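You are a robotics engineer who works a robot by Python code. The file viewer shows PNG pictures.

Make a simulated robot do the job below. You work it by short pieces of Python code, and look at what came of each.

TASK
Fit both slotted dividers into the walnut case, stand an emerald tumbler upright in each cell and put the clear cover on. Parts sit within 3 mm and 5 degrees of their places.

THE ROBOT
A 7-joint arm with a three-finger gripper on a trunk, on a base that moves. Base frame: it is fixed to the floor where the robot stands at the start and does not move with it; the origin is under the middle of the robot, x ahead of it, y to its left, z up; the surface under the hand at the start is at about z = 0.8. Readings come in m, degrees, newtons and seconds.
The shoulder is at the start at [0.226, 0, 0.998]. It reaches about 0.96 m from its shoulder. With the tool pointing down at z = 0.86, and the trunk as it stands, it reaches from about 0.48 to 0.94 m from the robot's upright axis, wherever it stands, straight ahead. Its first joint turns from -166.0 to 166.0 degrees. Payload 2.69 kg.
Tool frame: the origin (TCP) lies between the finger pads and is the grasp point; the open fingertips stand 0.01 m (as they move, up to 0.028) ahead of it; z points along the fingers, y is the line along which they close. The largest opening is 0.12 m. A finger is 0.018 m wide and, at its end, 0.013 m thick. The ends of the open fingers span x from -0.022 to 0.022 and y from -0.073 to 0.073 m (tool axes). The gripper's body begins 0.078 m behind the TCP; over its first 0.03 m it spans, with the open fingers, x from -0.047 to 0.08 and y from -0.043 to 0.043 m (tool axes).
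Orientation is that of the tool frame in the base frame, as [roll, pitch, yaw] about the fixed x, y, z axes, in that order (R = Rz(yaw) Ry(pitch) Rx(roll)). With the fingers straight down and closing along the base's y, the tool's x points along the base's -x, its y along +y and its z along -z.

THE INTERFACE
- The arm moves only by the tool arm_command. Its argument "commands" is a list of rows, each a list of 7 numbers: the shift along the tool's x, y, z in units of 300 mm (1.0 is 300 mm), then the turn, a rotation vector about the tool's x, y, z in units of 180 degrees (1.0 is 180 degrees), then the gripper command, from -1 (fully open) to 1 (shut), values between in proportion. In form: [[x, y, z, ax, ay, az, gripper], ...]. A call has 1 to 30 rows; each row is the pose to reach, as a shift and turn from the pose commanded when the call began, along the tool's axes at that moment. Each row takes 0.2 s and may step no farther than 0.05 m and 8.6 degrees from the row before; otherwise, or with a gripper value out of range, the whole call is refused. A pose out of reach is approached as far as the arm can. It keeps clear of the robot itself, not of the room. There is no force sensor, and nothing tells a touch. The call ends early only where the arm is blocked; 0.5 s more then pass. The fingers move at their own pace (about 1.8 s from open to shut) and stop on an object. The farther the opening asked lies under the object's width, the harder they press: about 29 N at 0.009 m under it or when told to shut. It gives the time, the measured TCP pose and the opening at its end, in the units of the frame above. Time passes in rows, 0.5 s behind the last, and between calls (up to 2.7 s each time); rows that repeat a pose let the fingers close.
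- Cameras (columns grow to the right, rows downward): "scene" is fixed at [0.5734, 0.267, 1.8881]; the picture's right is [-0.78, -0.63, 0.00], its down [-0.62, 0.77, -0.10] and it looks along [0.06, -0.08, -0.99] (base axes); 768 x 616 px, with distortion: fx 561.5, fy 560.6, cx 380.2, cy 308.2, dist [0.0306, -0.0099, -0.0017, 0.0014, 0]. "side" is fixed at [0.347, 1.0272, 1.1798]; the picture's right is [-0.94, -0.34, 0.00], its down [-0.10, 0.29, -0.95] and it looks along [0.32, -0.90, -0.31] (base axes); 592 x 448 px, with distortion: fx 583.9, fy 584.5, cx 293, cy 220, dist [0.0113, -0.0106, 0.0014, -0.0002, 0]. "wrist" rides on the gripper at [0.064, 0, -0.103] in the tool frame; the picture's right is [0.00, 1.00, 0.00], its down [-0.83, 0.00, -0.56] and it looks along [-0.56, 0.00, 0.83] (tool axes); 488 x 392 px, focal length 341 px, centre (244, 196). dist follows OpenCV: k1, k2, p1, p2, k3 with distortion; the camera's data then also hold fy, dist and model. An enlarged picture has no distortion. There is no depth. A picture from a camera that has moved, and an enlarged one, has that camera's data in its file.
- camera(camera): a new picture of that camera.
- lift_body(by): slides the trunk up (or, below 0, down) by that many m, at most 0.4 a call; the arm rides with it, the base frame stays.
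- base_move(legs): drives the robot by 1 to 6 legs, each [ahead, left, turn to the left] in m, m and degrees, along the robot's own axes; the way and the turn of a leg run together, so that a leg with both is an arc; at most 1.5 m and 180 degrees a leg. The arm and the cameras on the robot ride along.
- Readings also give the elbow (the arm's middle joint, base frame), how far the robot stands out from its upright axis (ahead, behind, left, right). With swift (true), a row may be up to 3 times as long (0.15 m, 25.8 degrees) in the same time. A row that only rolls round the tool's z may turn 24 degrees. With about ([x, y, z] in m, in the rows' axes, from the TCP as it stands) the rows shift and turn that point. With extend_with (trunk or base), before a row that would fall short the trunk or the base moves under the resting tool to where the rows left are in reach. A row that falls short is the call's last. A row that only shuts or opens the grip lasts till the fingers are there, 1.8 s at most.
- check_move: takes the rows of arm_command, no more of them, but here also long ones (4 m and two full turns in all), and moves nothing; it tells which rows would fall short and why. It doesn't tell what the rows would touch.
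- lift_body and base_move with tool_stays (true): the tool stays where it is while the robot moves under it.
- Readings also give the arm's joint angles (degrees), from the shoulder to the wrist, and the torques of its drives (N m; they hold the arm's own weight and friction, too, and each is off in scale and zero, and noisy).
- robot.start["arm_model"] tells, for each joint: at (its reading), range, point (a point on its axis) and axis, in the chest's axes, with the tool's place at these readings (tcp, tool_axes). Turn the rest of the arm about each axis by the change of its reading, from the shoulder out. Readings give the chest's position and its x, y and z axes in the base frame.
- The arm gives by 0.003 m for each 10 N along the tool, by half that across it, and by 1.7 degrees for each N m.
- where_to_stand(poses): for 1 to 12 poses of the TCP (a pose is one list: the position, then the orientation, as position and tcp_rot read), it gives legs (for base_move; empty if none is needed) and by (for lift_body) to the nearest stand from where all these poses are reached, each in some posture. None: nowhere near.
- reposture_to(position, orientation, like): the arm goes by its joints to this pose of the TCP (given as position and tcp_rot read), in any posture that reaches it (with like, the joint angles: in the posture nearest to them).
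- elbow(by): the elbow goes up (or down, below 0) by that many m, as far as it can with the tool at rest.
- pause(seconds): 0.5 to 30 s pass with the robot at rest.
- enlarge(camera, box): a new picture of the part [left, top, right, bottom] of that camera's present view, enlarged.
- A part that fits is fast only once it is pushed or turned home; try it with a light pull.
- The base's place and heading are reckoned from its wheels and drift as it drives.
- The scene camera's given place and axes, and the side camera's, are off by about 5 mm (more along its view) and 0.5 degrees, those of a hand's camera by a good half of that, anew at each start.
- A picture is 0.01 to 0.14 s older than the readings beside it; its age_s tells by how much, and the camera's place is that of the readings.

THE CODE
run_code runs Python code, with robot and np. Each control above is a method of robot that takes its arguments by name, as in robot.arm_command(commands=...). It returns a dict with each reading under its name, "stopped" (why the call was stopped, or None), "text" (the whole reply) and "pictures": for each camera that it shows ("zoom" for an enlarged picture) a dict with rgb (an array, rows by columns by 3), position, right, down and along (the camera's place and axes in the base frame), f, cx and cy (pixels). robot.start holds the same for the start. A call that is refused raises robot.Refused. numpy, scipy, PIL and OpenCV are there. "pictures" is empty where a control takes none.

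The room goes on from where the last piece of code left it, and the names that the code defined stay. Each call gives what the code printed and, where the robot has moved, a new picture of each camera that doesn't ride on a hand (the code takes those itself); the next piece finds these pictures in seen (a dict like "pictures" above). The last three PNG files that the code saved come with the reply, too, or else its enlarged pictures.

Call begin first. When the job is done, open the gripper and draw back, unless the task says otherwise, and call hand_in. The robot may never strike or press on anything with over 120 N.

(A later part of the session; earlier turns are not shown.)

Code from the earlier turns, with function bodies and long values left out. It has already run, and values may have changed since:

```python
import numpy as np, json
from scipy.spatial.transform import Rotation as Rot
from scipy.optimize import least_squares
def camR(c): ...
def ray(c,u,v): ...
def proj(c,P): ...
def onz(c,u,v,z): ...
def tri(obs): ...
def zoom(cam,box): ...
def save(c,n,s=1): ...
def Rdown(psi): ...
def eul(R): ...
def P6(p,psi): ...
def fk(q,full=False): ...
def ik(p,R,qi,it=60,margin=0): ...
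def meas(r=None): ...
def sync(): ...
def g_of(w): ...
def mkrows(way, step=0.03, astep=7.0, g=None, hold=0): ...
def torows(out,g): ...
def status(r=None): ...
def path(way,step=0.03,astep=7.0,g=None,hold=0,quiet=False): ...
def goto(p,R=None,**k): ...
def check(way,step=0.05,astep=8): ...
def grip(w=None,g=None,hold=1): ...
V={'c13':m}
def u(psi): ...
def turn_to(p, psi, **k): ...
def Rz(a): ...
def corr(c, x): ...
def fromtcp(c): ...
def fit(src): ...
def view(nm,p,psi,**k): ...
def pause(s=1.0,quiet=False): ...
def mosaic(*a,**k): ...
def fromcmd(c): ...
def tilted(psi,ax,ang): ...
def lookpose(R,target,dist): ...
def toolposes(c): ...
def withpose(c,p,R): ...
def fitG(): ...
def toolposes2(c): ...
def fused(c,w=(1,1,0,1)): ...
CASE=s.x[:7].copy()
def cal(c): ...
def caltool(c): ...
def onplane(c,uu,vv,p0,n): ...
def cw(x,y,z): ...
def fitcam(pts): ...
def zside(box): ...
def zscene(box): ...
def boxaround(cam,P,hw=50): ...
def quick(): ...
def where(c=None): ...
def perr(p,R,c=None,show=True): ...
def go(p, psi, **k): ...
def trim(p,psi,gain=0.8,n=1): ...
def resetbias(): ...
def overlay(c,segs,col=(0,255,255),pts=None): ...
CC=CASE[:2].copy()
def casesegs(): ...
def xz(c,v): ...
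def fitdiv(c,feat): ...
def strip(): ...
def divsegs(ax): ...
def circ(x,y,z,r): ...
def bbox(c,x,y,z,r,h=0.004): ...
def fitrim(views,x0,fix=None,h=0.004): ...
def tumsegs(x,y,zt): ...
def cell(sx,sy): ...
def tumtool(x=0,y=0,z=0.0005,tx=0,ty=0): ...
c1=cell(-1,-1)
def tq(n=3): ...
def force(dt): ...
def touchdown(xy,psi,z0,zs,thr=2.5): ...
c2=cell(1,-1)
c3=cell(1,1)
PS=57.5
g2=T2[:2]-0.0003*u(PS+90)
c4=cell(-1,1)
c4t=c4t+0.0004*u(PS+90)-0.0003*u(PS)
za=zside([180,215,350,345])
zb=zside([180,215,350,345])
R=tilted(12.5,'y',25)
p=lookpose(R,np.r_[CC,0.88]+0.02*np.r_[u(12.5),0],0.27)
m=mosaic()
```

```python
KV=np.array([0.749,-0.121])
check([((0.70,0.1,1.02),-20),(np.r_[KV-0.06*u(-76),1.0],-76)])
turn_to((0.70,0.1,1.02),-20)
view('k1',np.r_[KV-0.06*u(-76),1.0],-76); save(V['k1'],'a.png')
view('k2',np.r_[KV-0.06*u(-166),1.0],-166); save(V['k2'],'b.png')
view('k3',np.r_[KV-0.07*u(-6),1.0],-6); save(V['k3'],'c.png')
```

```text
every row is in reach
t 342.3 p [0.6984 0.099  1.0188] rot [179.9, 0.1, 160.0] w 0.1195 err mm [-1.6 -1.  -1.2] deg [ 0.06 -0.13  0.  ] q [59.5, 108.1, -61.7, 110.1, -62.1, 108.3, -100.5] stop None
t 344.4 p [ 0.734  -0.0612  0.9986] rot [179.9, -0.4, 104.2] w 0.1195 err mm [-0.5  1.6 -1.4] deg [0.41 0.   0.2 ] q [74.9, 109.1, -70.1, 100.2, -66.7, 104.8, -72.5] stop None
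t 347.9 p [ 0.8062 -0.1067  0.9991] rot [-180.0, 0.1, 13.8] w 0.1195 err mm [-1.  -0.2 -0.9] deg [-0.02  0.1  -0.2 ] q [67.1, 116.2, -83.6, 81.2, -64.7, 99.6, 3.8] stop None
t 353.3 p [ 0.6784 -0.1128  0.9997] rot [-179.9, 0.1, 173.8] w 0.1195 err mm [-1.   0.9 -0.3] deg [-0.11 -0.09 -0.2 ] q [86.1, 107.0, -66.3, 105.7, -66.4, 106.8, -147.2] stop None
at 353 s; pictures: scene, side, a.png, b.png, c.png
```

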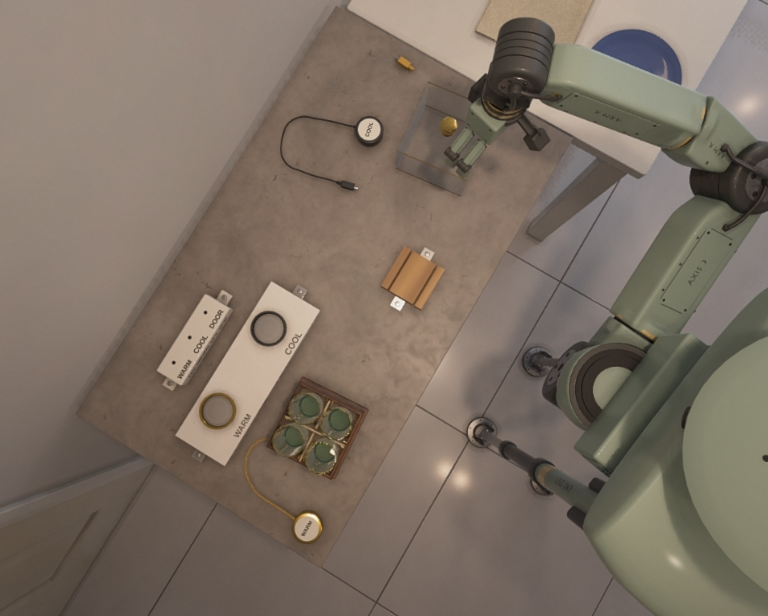

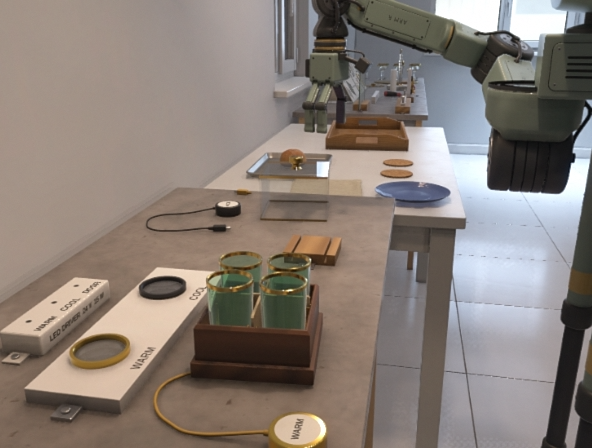

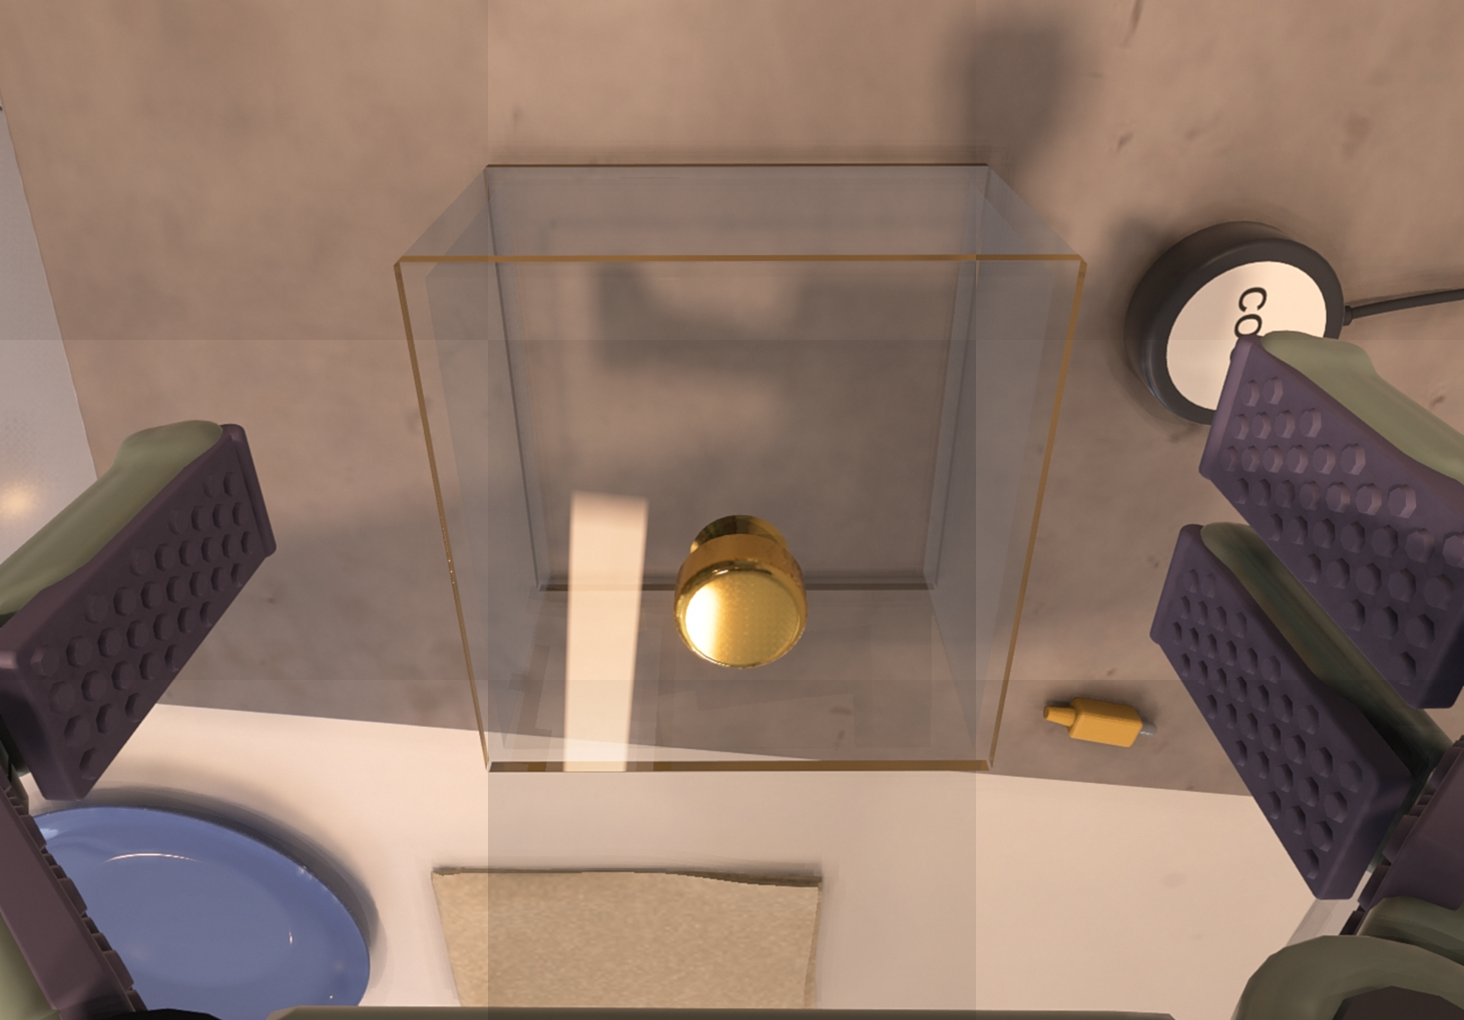

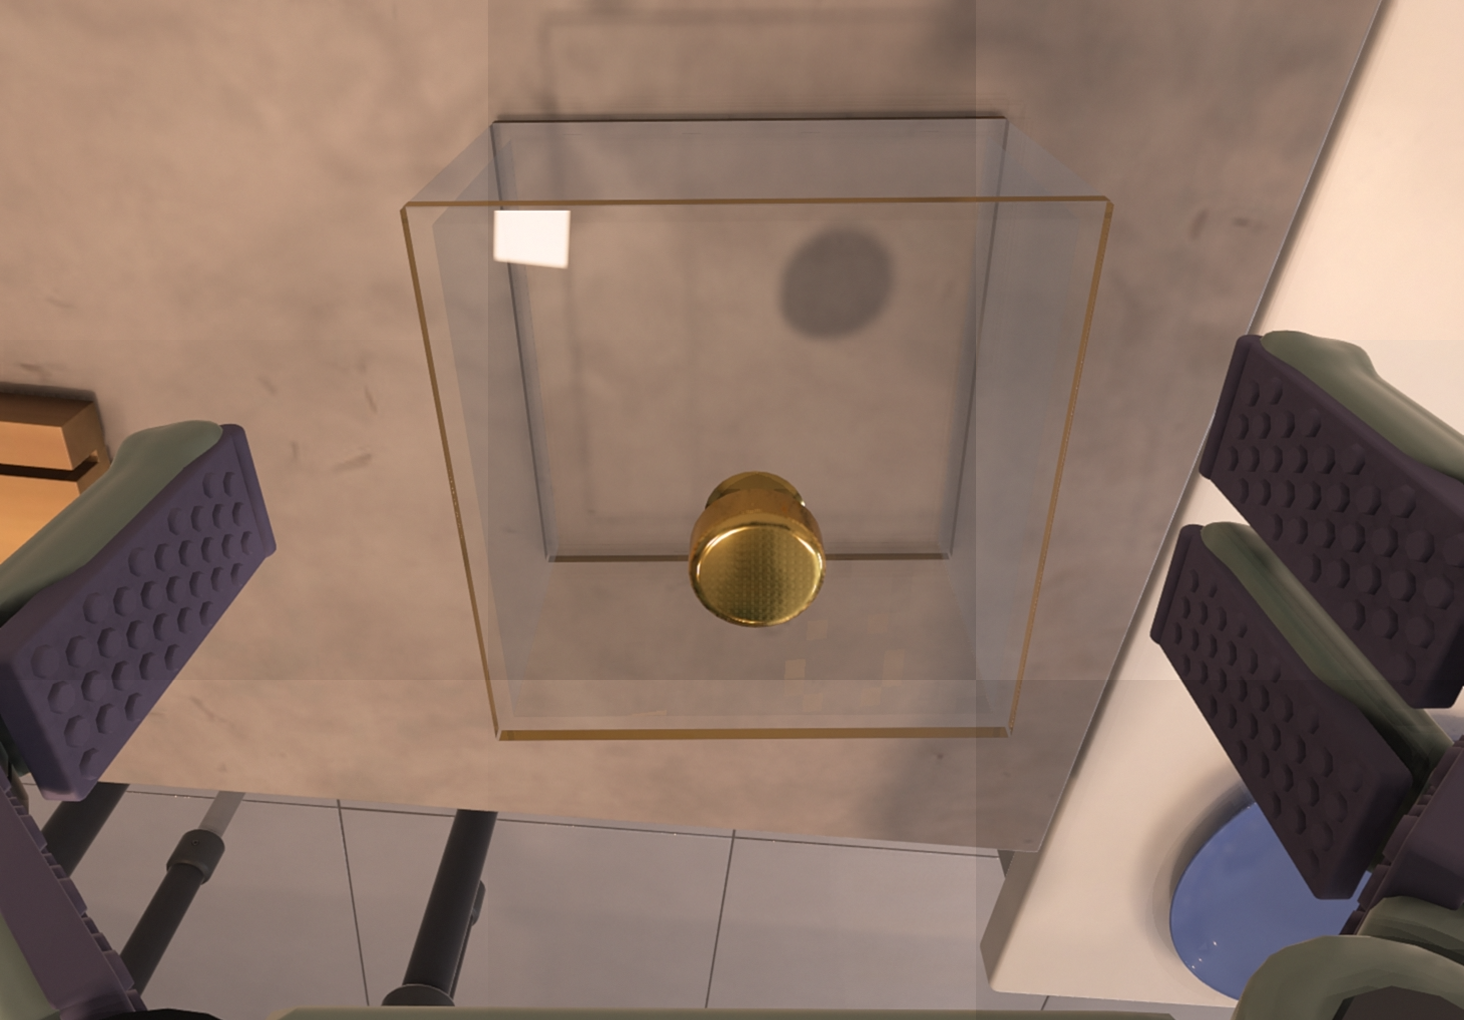

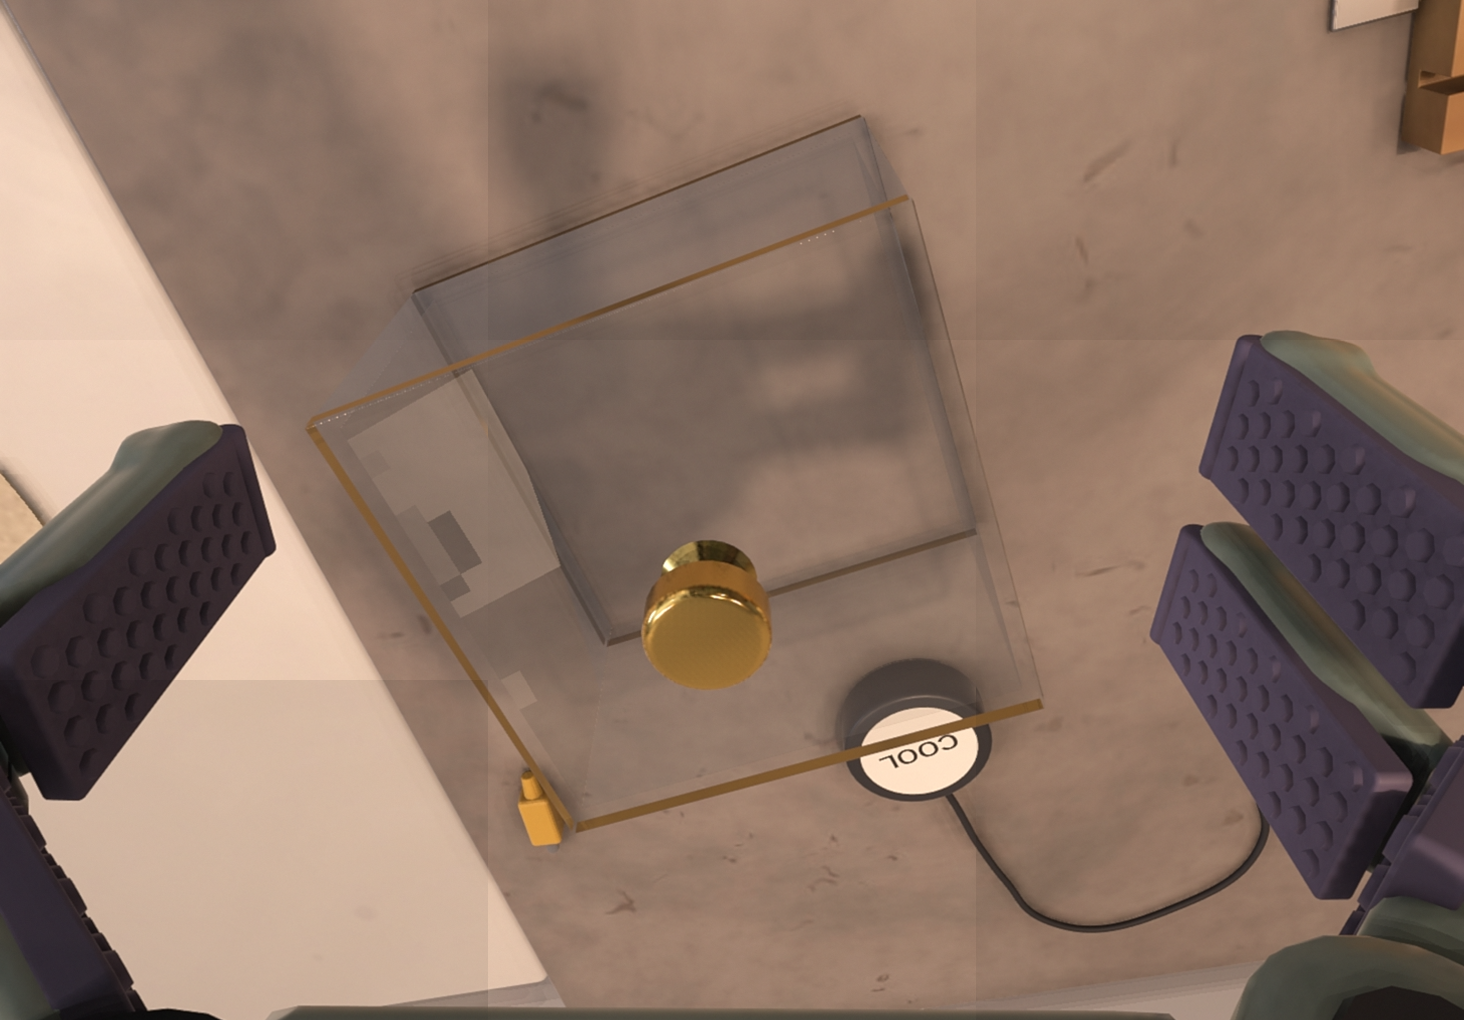

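```python
kobs={'k1':dict(t={(-1,1):(395,263),(1,1):(1086,261),(-1,-1):(488,772),(1,-1):(992,770)},b={(-1,1):(487,165),(1,1):(988,163)}),
'k2':dict(t={(1,1):(401,208),(1,-1):(1113,202),(-1,1):(497,741),(-1,-1):(1012,737)},b={(1,1):(493,121),(1,-1):(1006,116)}),
'k3':dict(t={(-1,-1):(306,425),(-1,1):(912,199),(1,-1):(576,833),(1,1):(1043,708)},b={(-1,-1):(413,290),(-1,1):(861,114)})}
def res(x):
    out=[]
    for i,n in enumerate(kobs):
        c=corr(cal(V[n]),x[7+6*i:13+6*i])
        for key,z in (('t',x[5]),('b',x[6])):
            for s,uv in kobs[n][key].items():
                P=Rz(x[2])@np.array([s[0]*x[3],s[1]*x[4],z])+[x[0],x[1],0]; out+=list(proj(c,P)[0]-uv)
        out+=list(x[7+6*i:10+6*i]/0.0004)+list(x[10+6*i:13+6*i]/np.radians(0.06))
    return np.array(out)
s=least_squares(res,np.r_[0.749,-0.121,14,0.07,0.07,0.893,0.8,np.zeros(18)],x_scale='jac'); COV=s.x[:7]; print(COV,s.cost, np.sqrt(np.diag(np.linalg.inv(s.jac.T@s.jac)))[:7])
kc=[corr(cal(V[n]),s.x[7+6*i:13+6*i]) for i,n in enumerate(kobs)]
KN=fitrim([(kc[0],(675,807,None,668)),(kc[1],(689,826,None,627)),(kc[2],(642,772,None,689))],[0.749,-0.121,0.918,0.014],h=0.008)
def covsegs(x,y,yaw,zb,h=None):
    a=(COV[3]+COV[4])/2; h=h or COV[5]-COV[6]
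    return [[Rz(yaw)@np.array([i*a,j*a,z])+[x,y,0] for i,j in ((1,1),(1,-1),(-1,-1),(-1,1),(1,1))] for z in (zb,zb+h)]
z=zside([275,140,315,170]); save(overlay(z,[circ(*KN[:3],KN[3]),circ(KN[0],KN[1],COV[5],0.01)]),'a.png',1.5)
print(z['f'],np.linalg.norm(np.r_[KN[:3]]-z['position']))
z=zside([250,170,340,230]); save(z,'b.png',2)
```

```text
[ 0.7537 -0.1262 14.7202  0.0703  0.0702  0.8963  0.801 ] 14.745164294459723 [0.0003 0.0003 0.051  0.0002 0.0002 0.0006 0.0009]
[ 0.7536 -0.1262  0.9208  0.0147] [-0.3  0.7 -0.4  0.3 -0.   0.5  0.3 -0.4 -0.1]
8651.7 1.254262334440445
at 353 s; pictures: a.png, b.png
```

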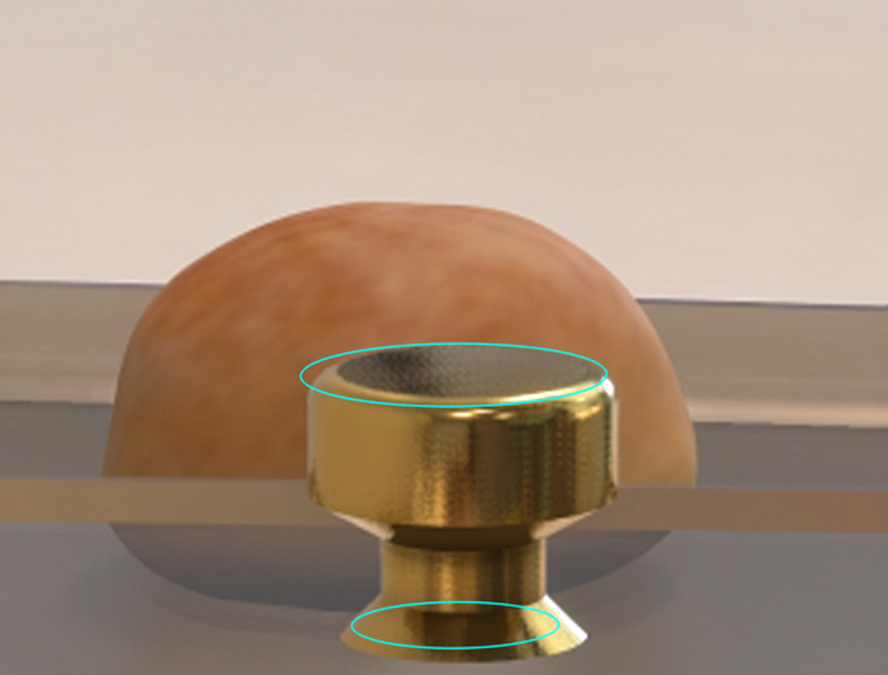

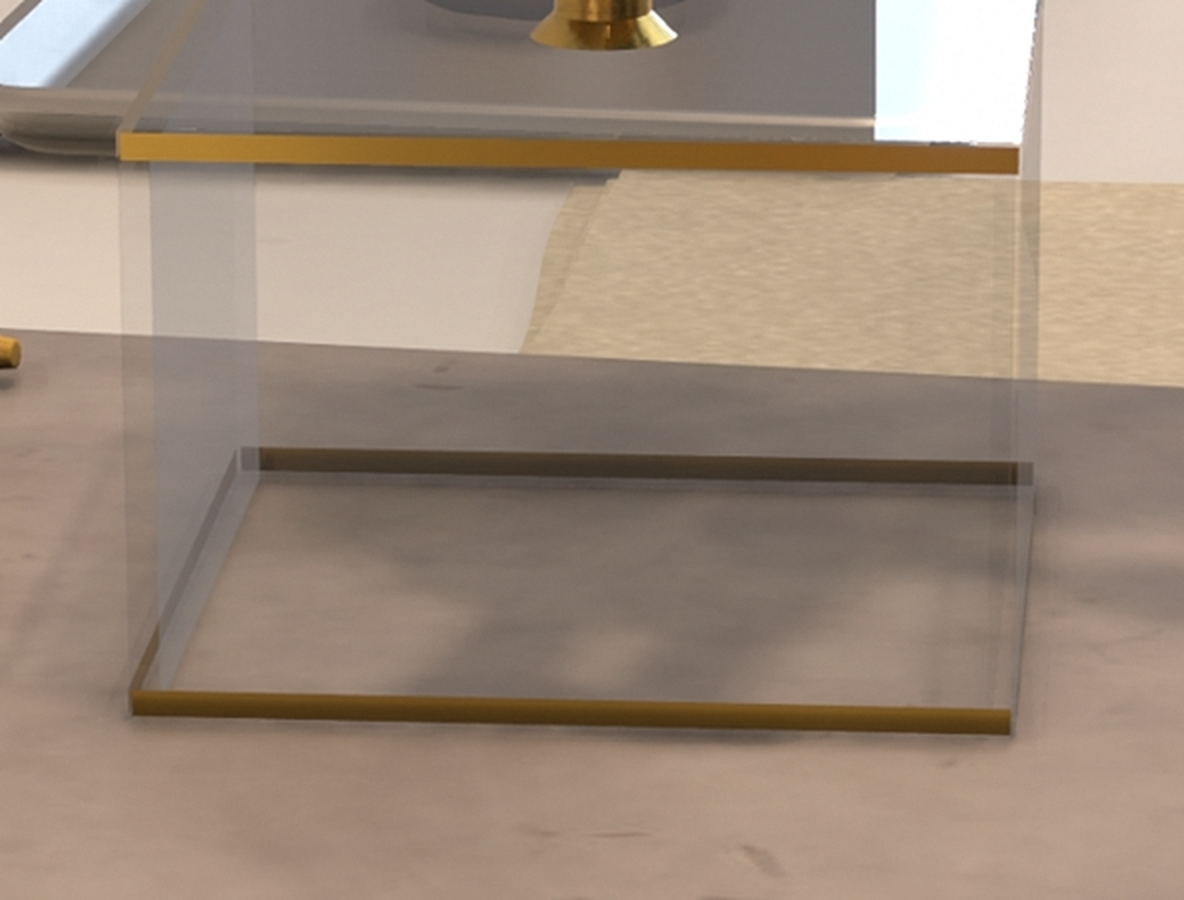

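```python
def zon(c,uv,xy):
    s=least_squares(lambda z:proj(c,[xy[0],xy[1],z[0]])[0]-uv,[0.82]); return round(s.x[0],4),s.fun.round(1)
a=CASE[3]
print(zon(cal(V['d3']),(381,452),cw(-a,a,0)),zon(cal(V['d3']),(857,462),cw(a,a,0)),zon(cal(V['d1']),(479,444),cw(a,a,0)),zon(cal(V['d1']),(973,451),cw(a,-a,0)),zon(cal(V['t2']),(1012,274),cw(-a,a,0)),zon(cal(V['t3']),(446,265),cw(-a,-a,0)))
KP=COV[:2].copy(); PS=COV[2]-180
turn_to(np.r_[KP,0.99],PS)
grip(0.055)
go(np.r_[KP,0.962],PS,step=0.005,hold=2)
check([(np.r_[KP,1.06],PS),((0.72,0.15,1.06),PS),(np.r_[CC,1.06],CASE[2]-180),(np.r_[CC,0.95],CASE[2]-180)])
m=mosaic(); save(overlay(cal(m),covsegs(*COV[:3],COV[6])+[circ(*KP,KN[2]-0.001,KN[3])]),'a.png'); status()
```

```text
(np.float64(0.821), array([2. , 1.3])) (np.float64(0.8215), array([-2. ,  0.4])) (np.float64(0.8225), array([0., 0.])) (np.float64(0.8215), array([ 2.7, -1.2])) (np.float64(0.8223), array([-1.4, -1.1])) (np.float64(0.8262), array([ 1.8, -1.5]))
t 358.7 p [ 0.7532 -0.1252  0.9889] rot [179.8, 0.0, 14.6] w 0.1195 err mm [-0.5  1.  -1.1] deg [-0.19 -0.05 -0.12] q [77.7, 115.8, -80.5, 92.3, -63.8, 97.5, 3.7] stop None
t 360.0 p [ 0.7535 -0.1244  0.9887] rot [179.9, 0.1, 14.5] w 0.0549 err mm [-0.2  1.8 -1.3] deg [-0.12  0.07 -0.22] q [77.8, 115.8, -80.5, 92.3, -63.7, 97.5, 3.8] stop None
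   actual-target mm [-0.3  0.9 -0.1] deg [-0.05  0.03 -0.18]
every row is in reach
t 361.7 p [ 0.7536 -0.1249  0.9625] rot [179.9, 0.1, 14.6] w 0.0549 err mm [-0.1  1.3 -1. ] deg [-0.12  0.07 -0.21] q [78.1, 114.1, -82.1, 94.6, -65.3, 95.3, 4.6] stop None
at 362 s; pictures: scene, side, a.png
```

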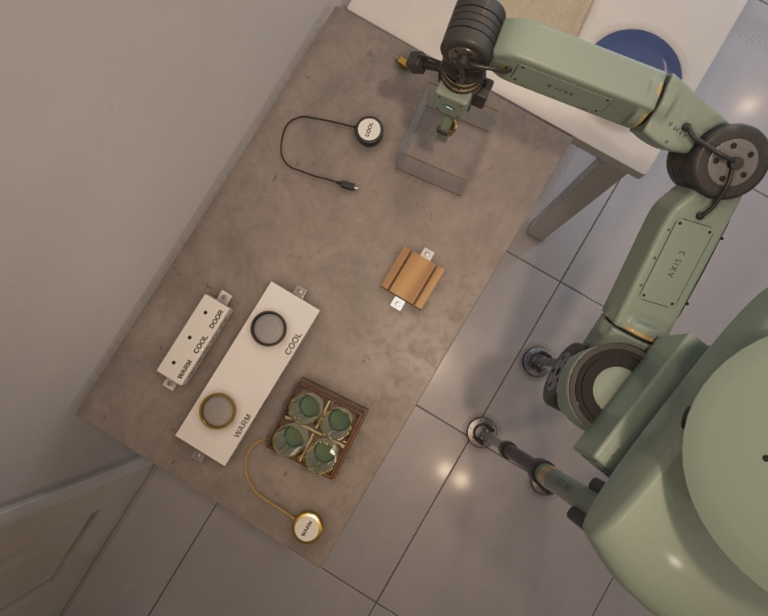

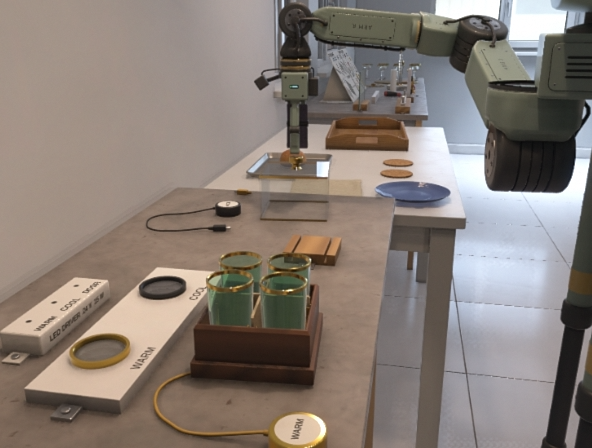

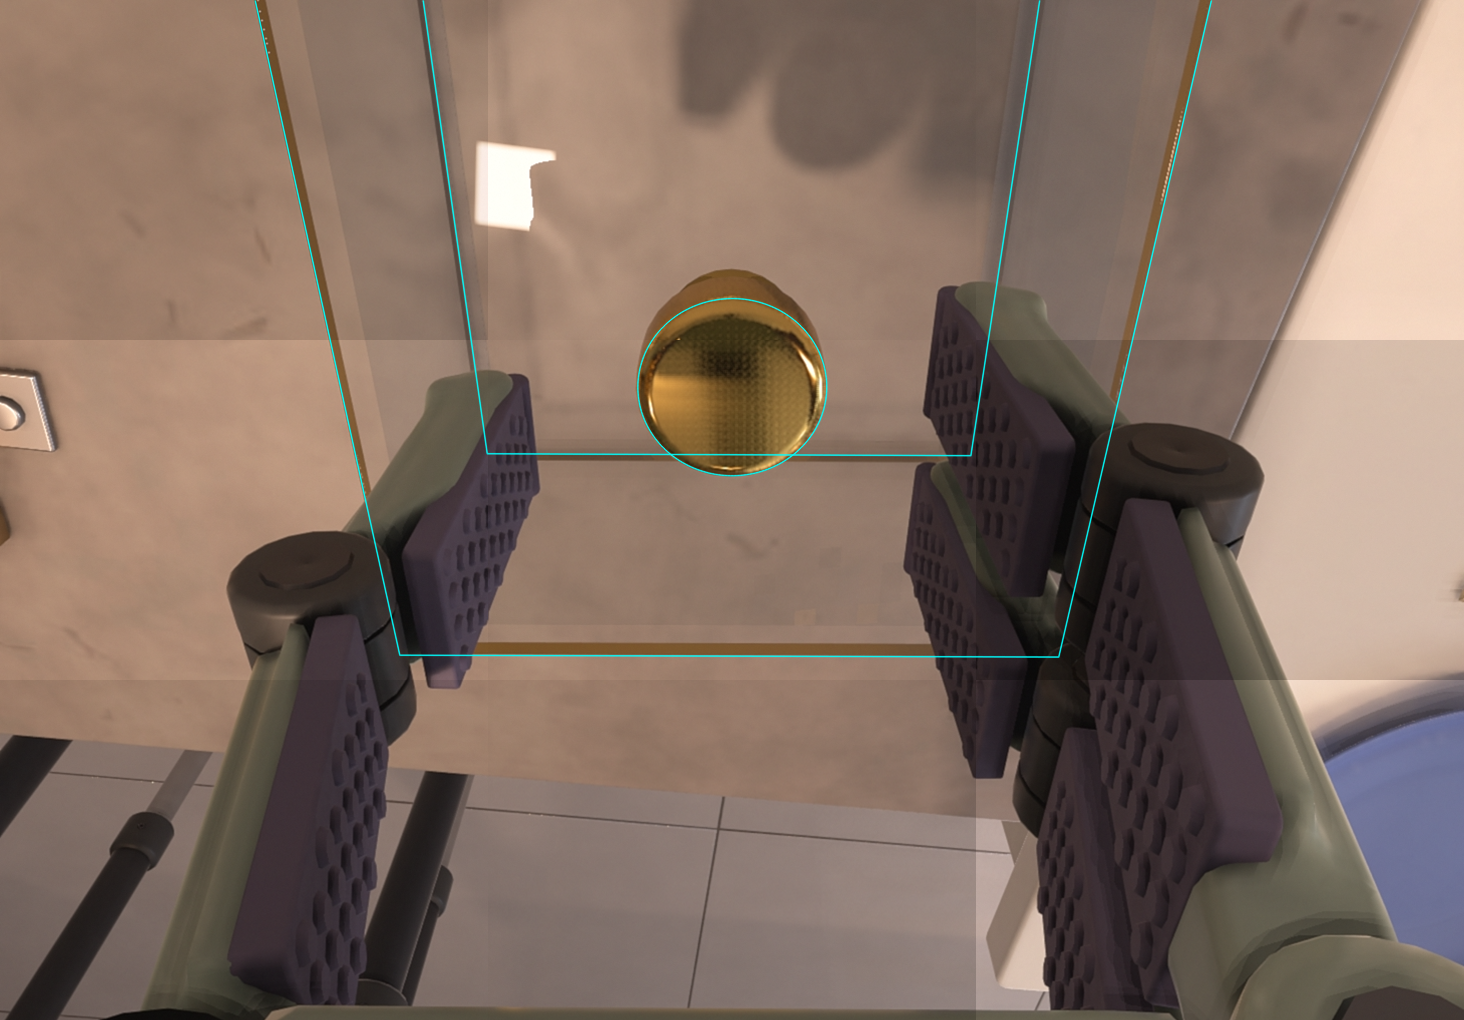

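```python
gk=KP+0.0007*u(PS+90); ZK=0.928
go(np.r_[gk,ZK],PS,step=0.004,hold=2)
grip(0.036); m0=mosaic(); t0=tq()
grip(0.020,hold=3); mk=mosaic(); perr(np.r_[gk,ZK],PS,mk)
go(np.r_[gk,ZK+0.010],PS,step=0.002,hold=2); print(force(tq()-t0)); m1=mosaic(); status()
def covtool(x=0,y=0,zt=0.0317,rx=0,ry=0,rz=0):
    a=(COV[3]+COV[4])/2; h=COV[5]-COV[6]; R=Rot.from_euler('xyz',[rx,ry,rz],degrees=True).as_matrix()
    return [[R@np.array([i*a,j*a,z])+[x,y,zt] for i,j in ((1,1),(1,-1),(-1,-1),(-1,1),(1,1))] for z in (0,h)]
save(overlay(caltool(m0),covtool()),'a.png'); save(overlay(caltool(m1),covtool()),'b.png')
save(zside([250,130,350,230]),'c.png',2)
```

```text
actual-target mm [-0.5 -0.5  0.2] deg [-0.1   0.01 -0.27]
t 365.0 p [ 0.7531 -0.1267  0.9292] rot [179.9, 0.1, 14.5] w 0.0353 err mm [-0.7  0.1 -0.3] deg [-0.12  0.07 -0.31] q [78.4, 111.8, -84.5, 97.1, -67.8, 92.5, 5.6] stop None
t 367.4 p [ 0.7531 -0.1267  0.9292] rot [179.9, 0.1, 14.6] w 0.0292 err mm [-0.7  0.1 -0.3] deg [-0.12  0.07 -0.21] q [78.4, 111.8, -84.5, 97.1, -67.7, 92.5, 5.5] stop None
   actual-target mm [-0.5 -0.4  0.2] deg [-0.05  0.02 -0.19]
   actual-target mm [-0.2  1.1 -0.1] deg [-0.1  -0.04 -0.17]
[-0.0658  0.075  -2.807 ]
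t 369.9 p [ 0.7533 -0.1261  0.9385] rot [179.9, 0.1, 14.5] w 0.0287 err mm [-0.5  0.7 -1. ] deg [-0.12  0.07 -0.31] q [78.3, 112.5, -83.8, 96.6, -67.0, 93.2, 5.4] stop None
at 370 s; pictures: scene, side, a.png, b.png, c.png
```

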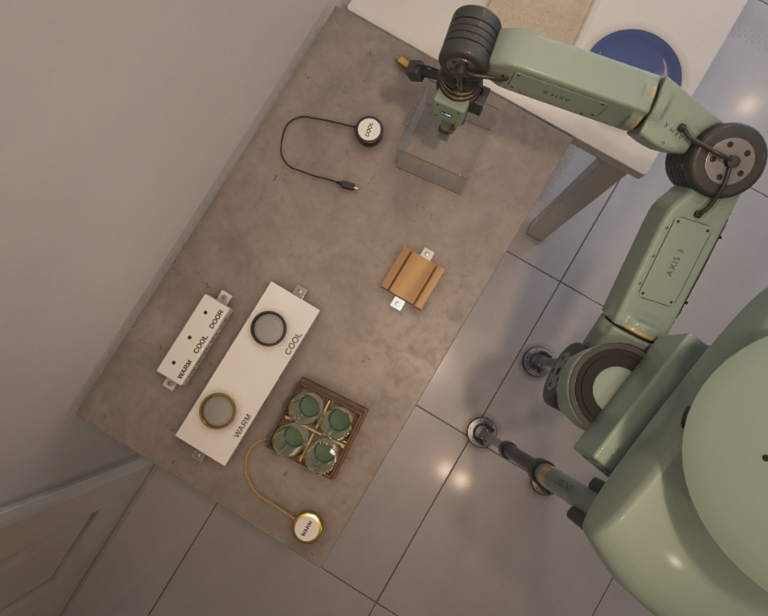

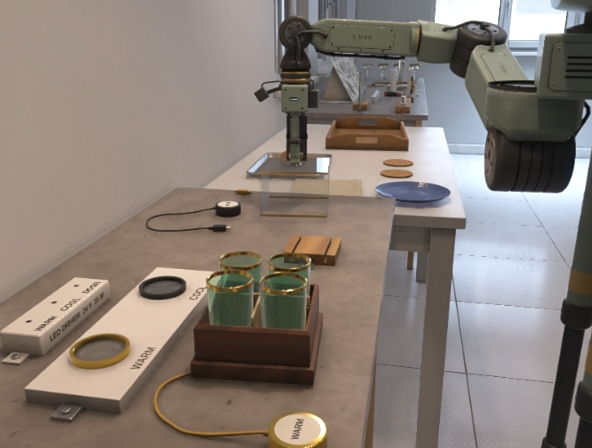

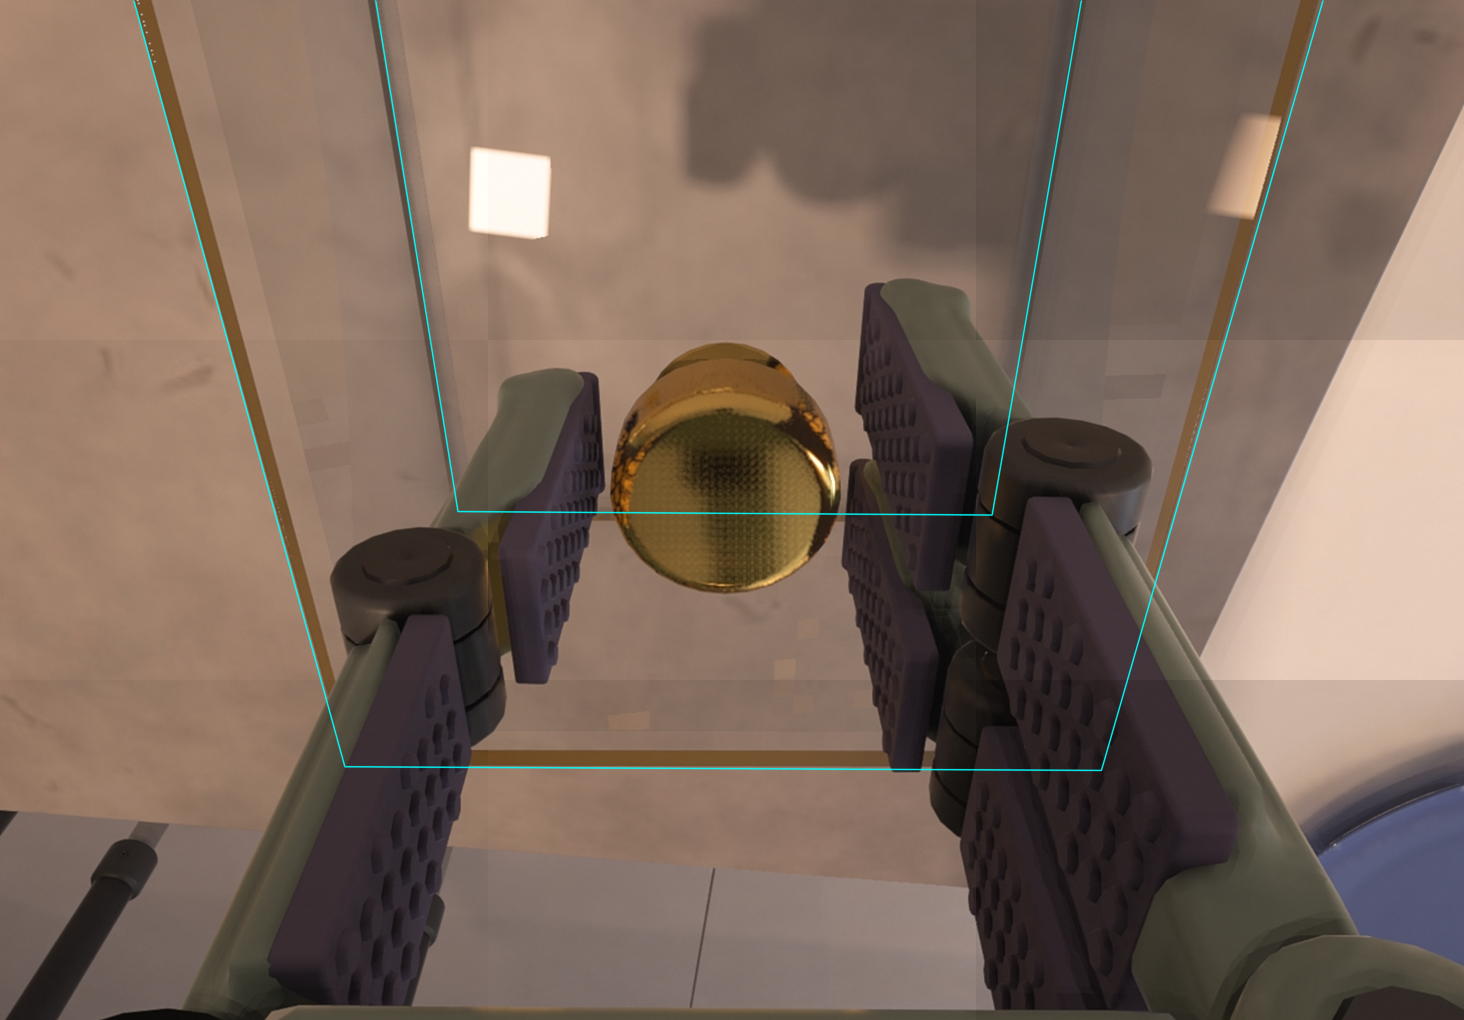

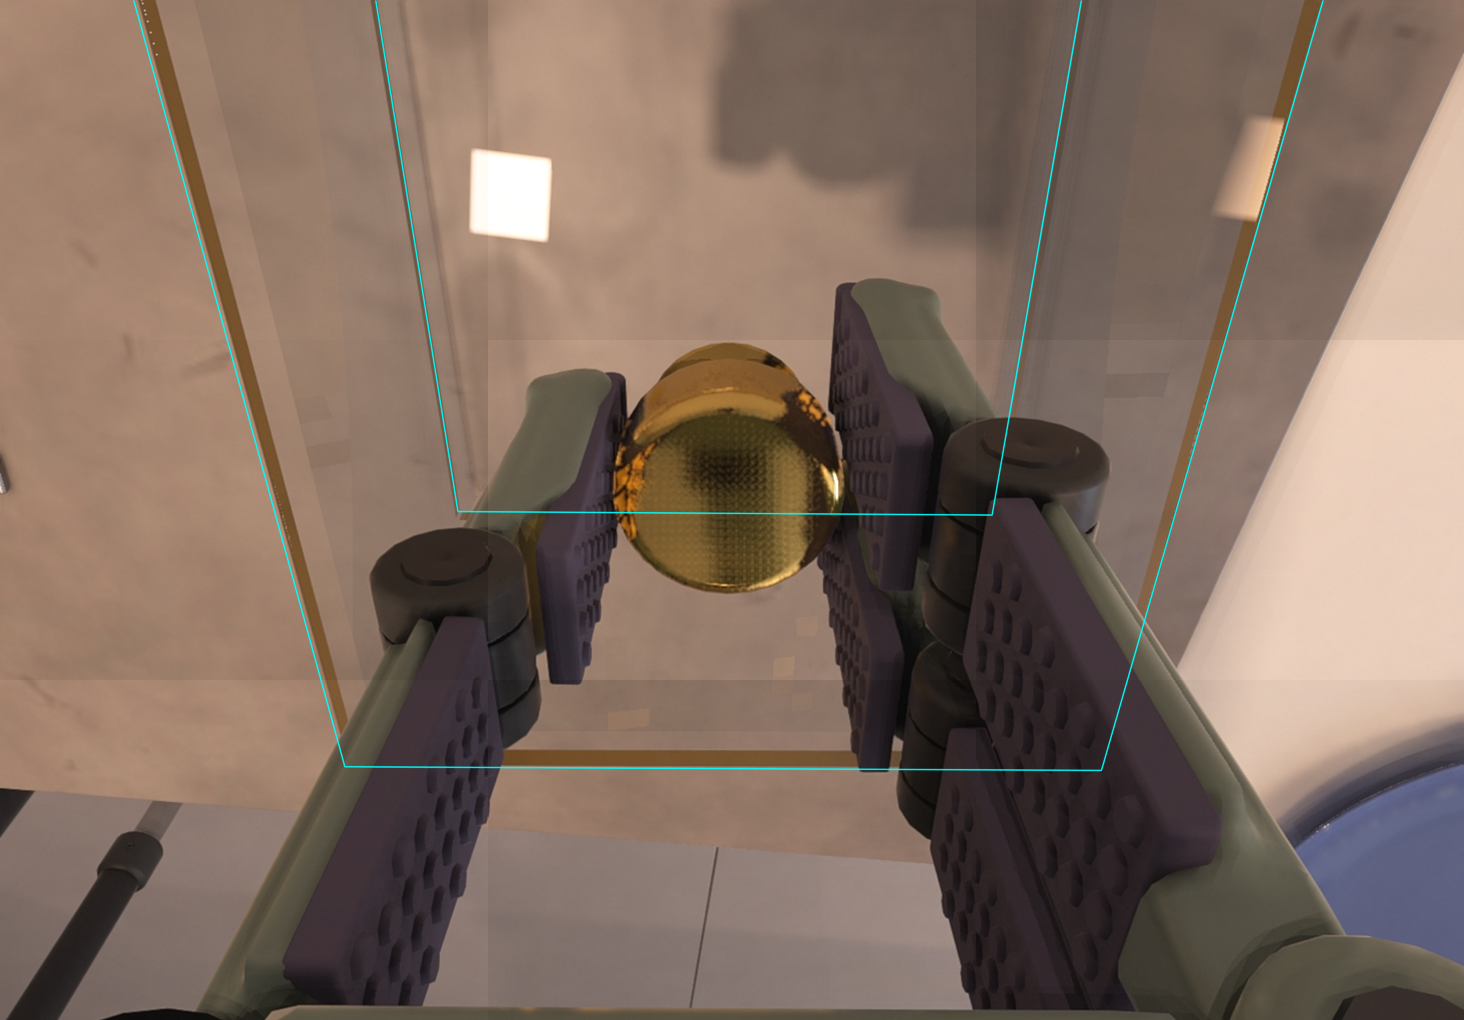

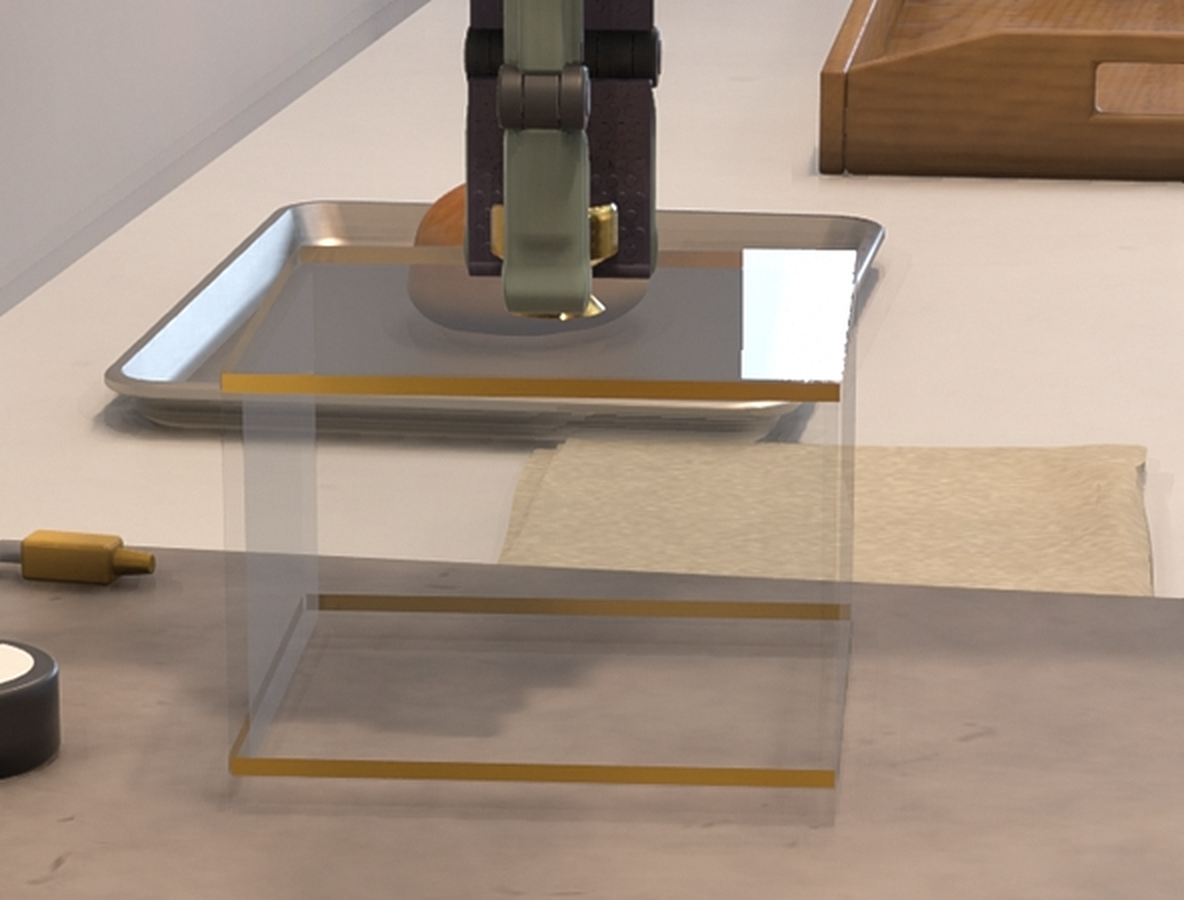

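```python
go(np.r_[gk,1.06],PS,step=0.012,hold=0)
PSK=CASE[2]-180
go((0.70,0.16,1.06),(PS+PSK)/2,step=0.018,hold=0)
go(np.r_[CC,1.06],PSK,step=0.015,hold=3)
go(np.r_[CC,1.05],PSK,step=0.003,hold=3); status()
m=mosaic(); p,R=fused(m)
im=overlay(caltool(m),covtool()); c=cal(m); c['rgb']=im; save(overlay(c,casesegs()[:1],col=(255,0,255)),'a.png')
z=zside([150,150,390,400]); save(overlay(z,[[R@q+p for q in s] for s in covtool()]),'b.png',2)
```

```text
actual-target mm [-0.8  1.   1.1] deg [-0.07 -0.01 -0.2 ]
   actual-target mm [ 0.1 -1.1  0.3] deg [-0.2  -0.02  0.4 ]
   actual-target mm [ 0.6 -0.2 -0.9] deg [ 0.01 -0.37 -0.03]
   actual-target mm [-0.3  0.3 -0.4] deg [-0.02 -0.35 -0.03]
t 382.9 p [0.5965 0.4433 1.0492] rot [179.9, -0.4, 12.5] w 0.0287 err mm [-1.5 -0.2 -2.3] deg [-0.01 -0.41 -0.08] q [5.4, 116.7, -69.0, 95.7, -60.4, 106.0, 86.8] stop None
at 383 s; pictures: scene, side, a.png, b.png
```

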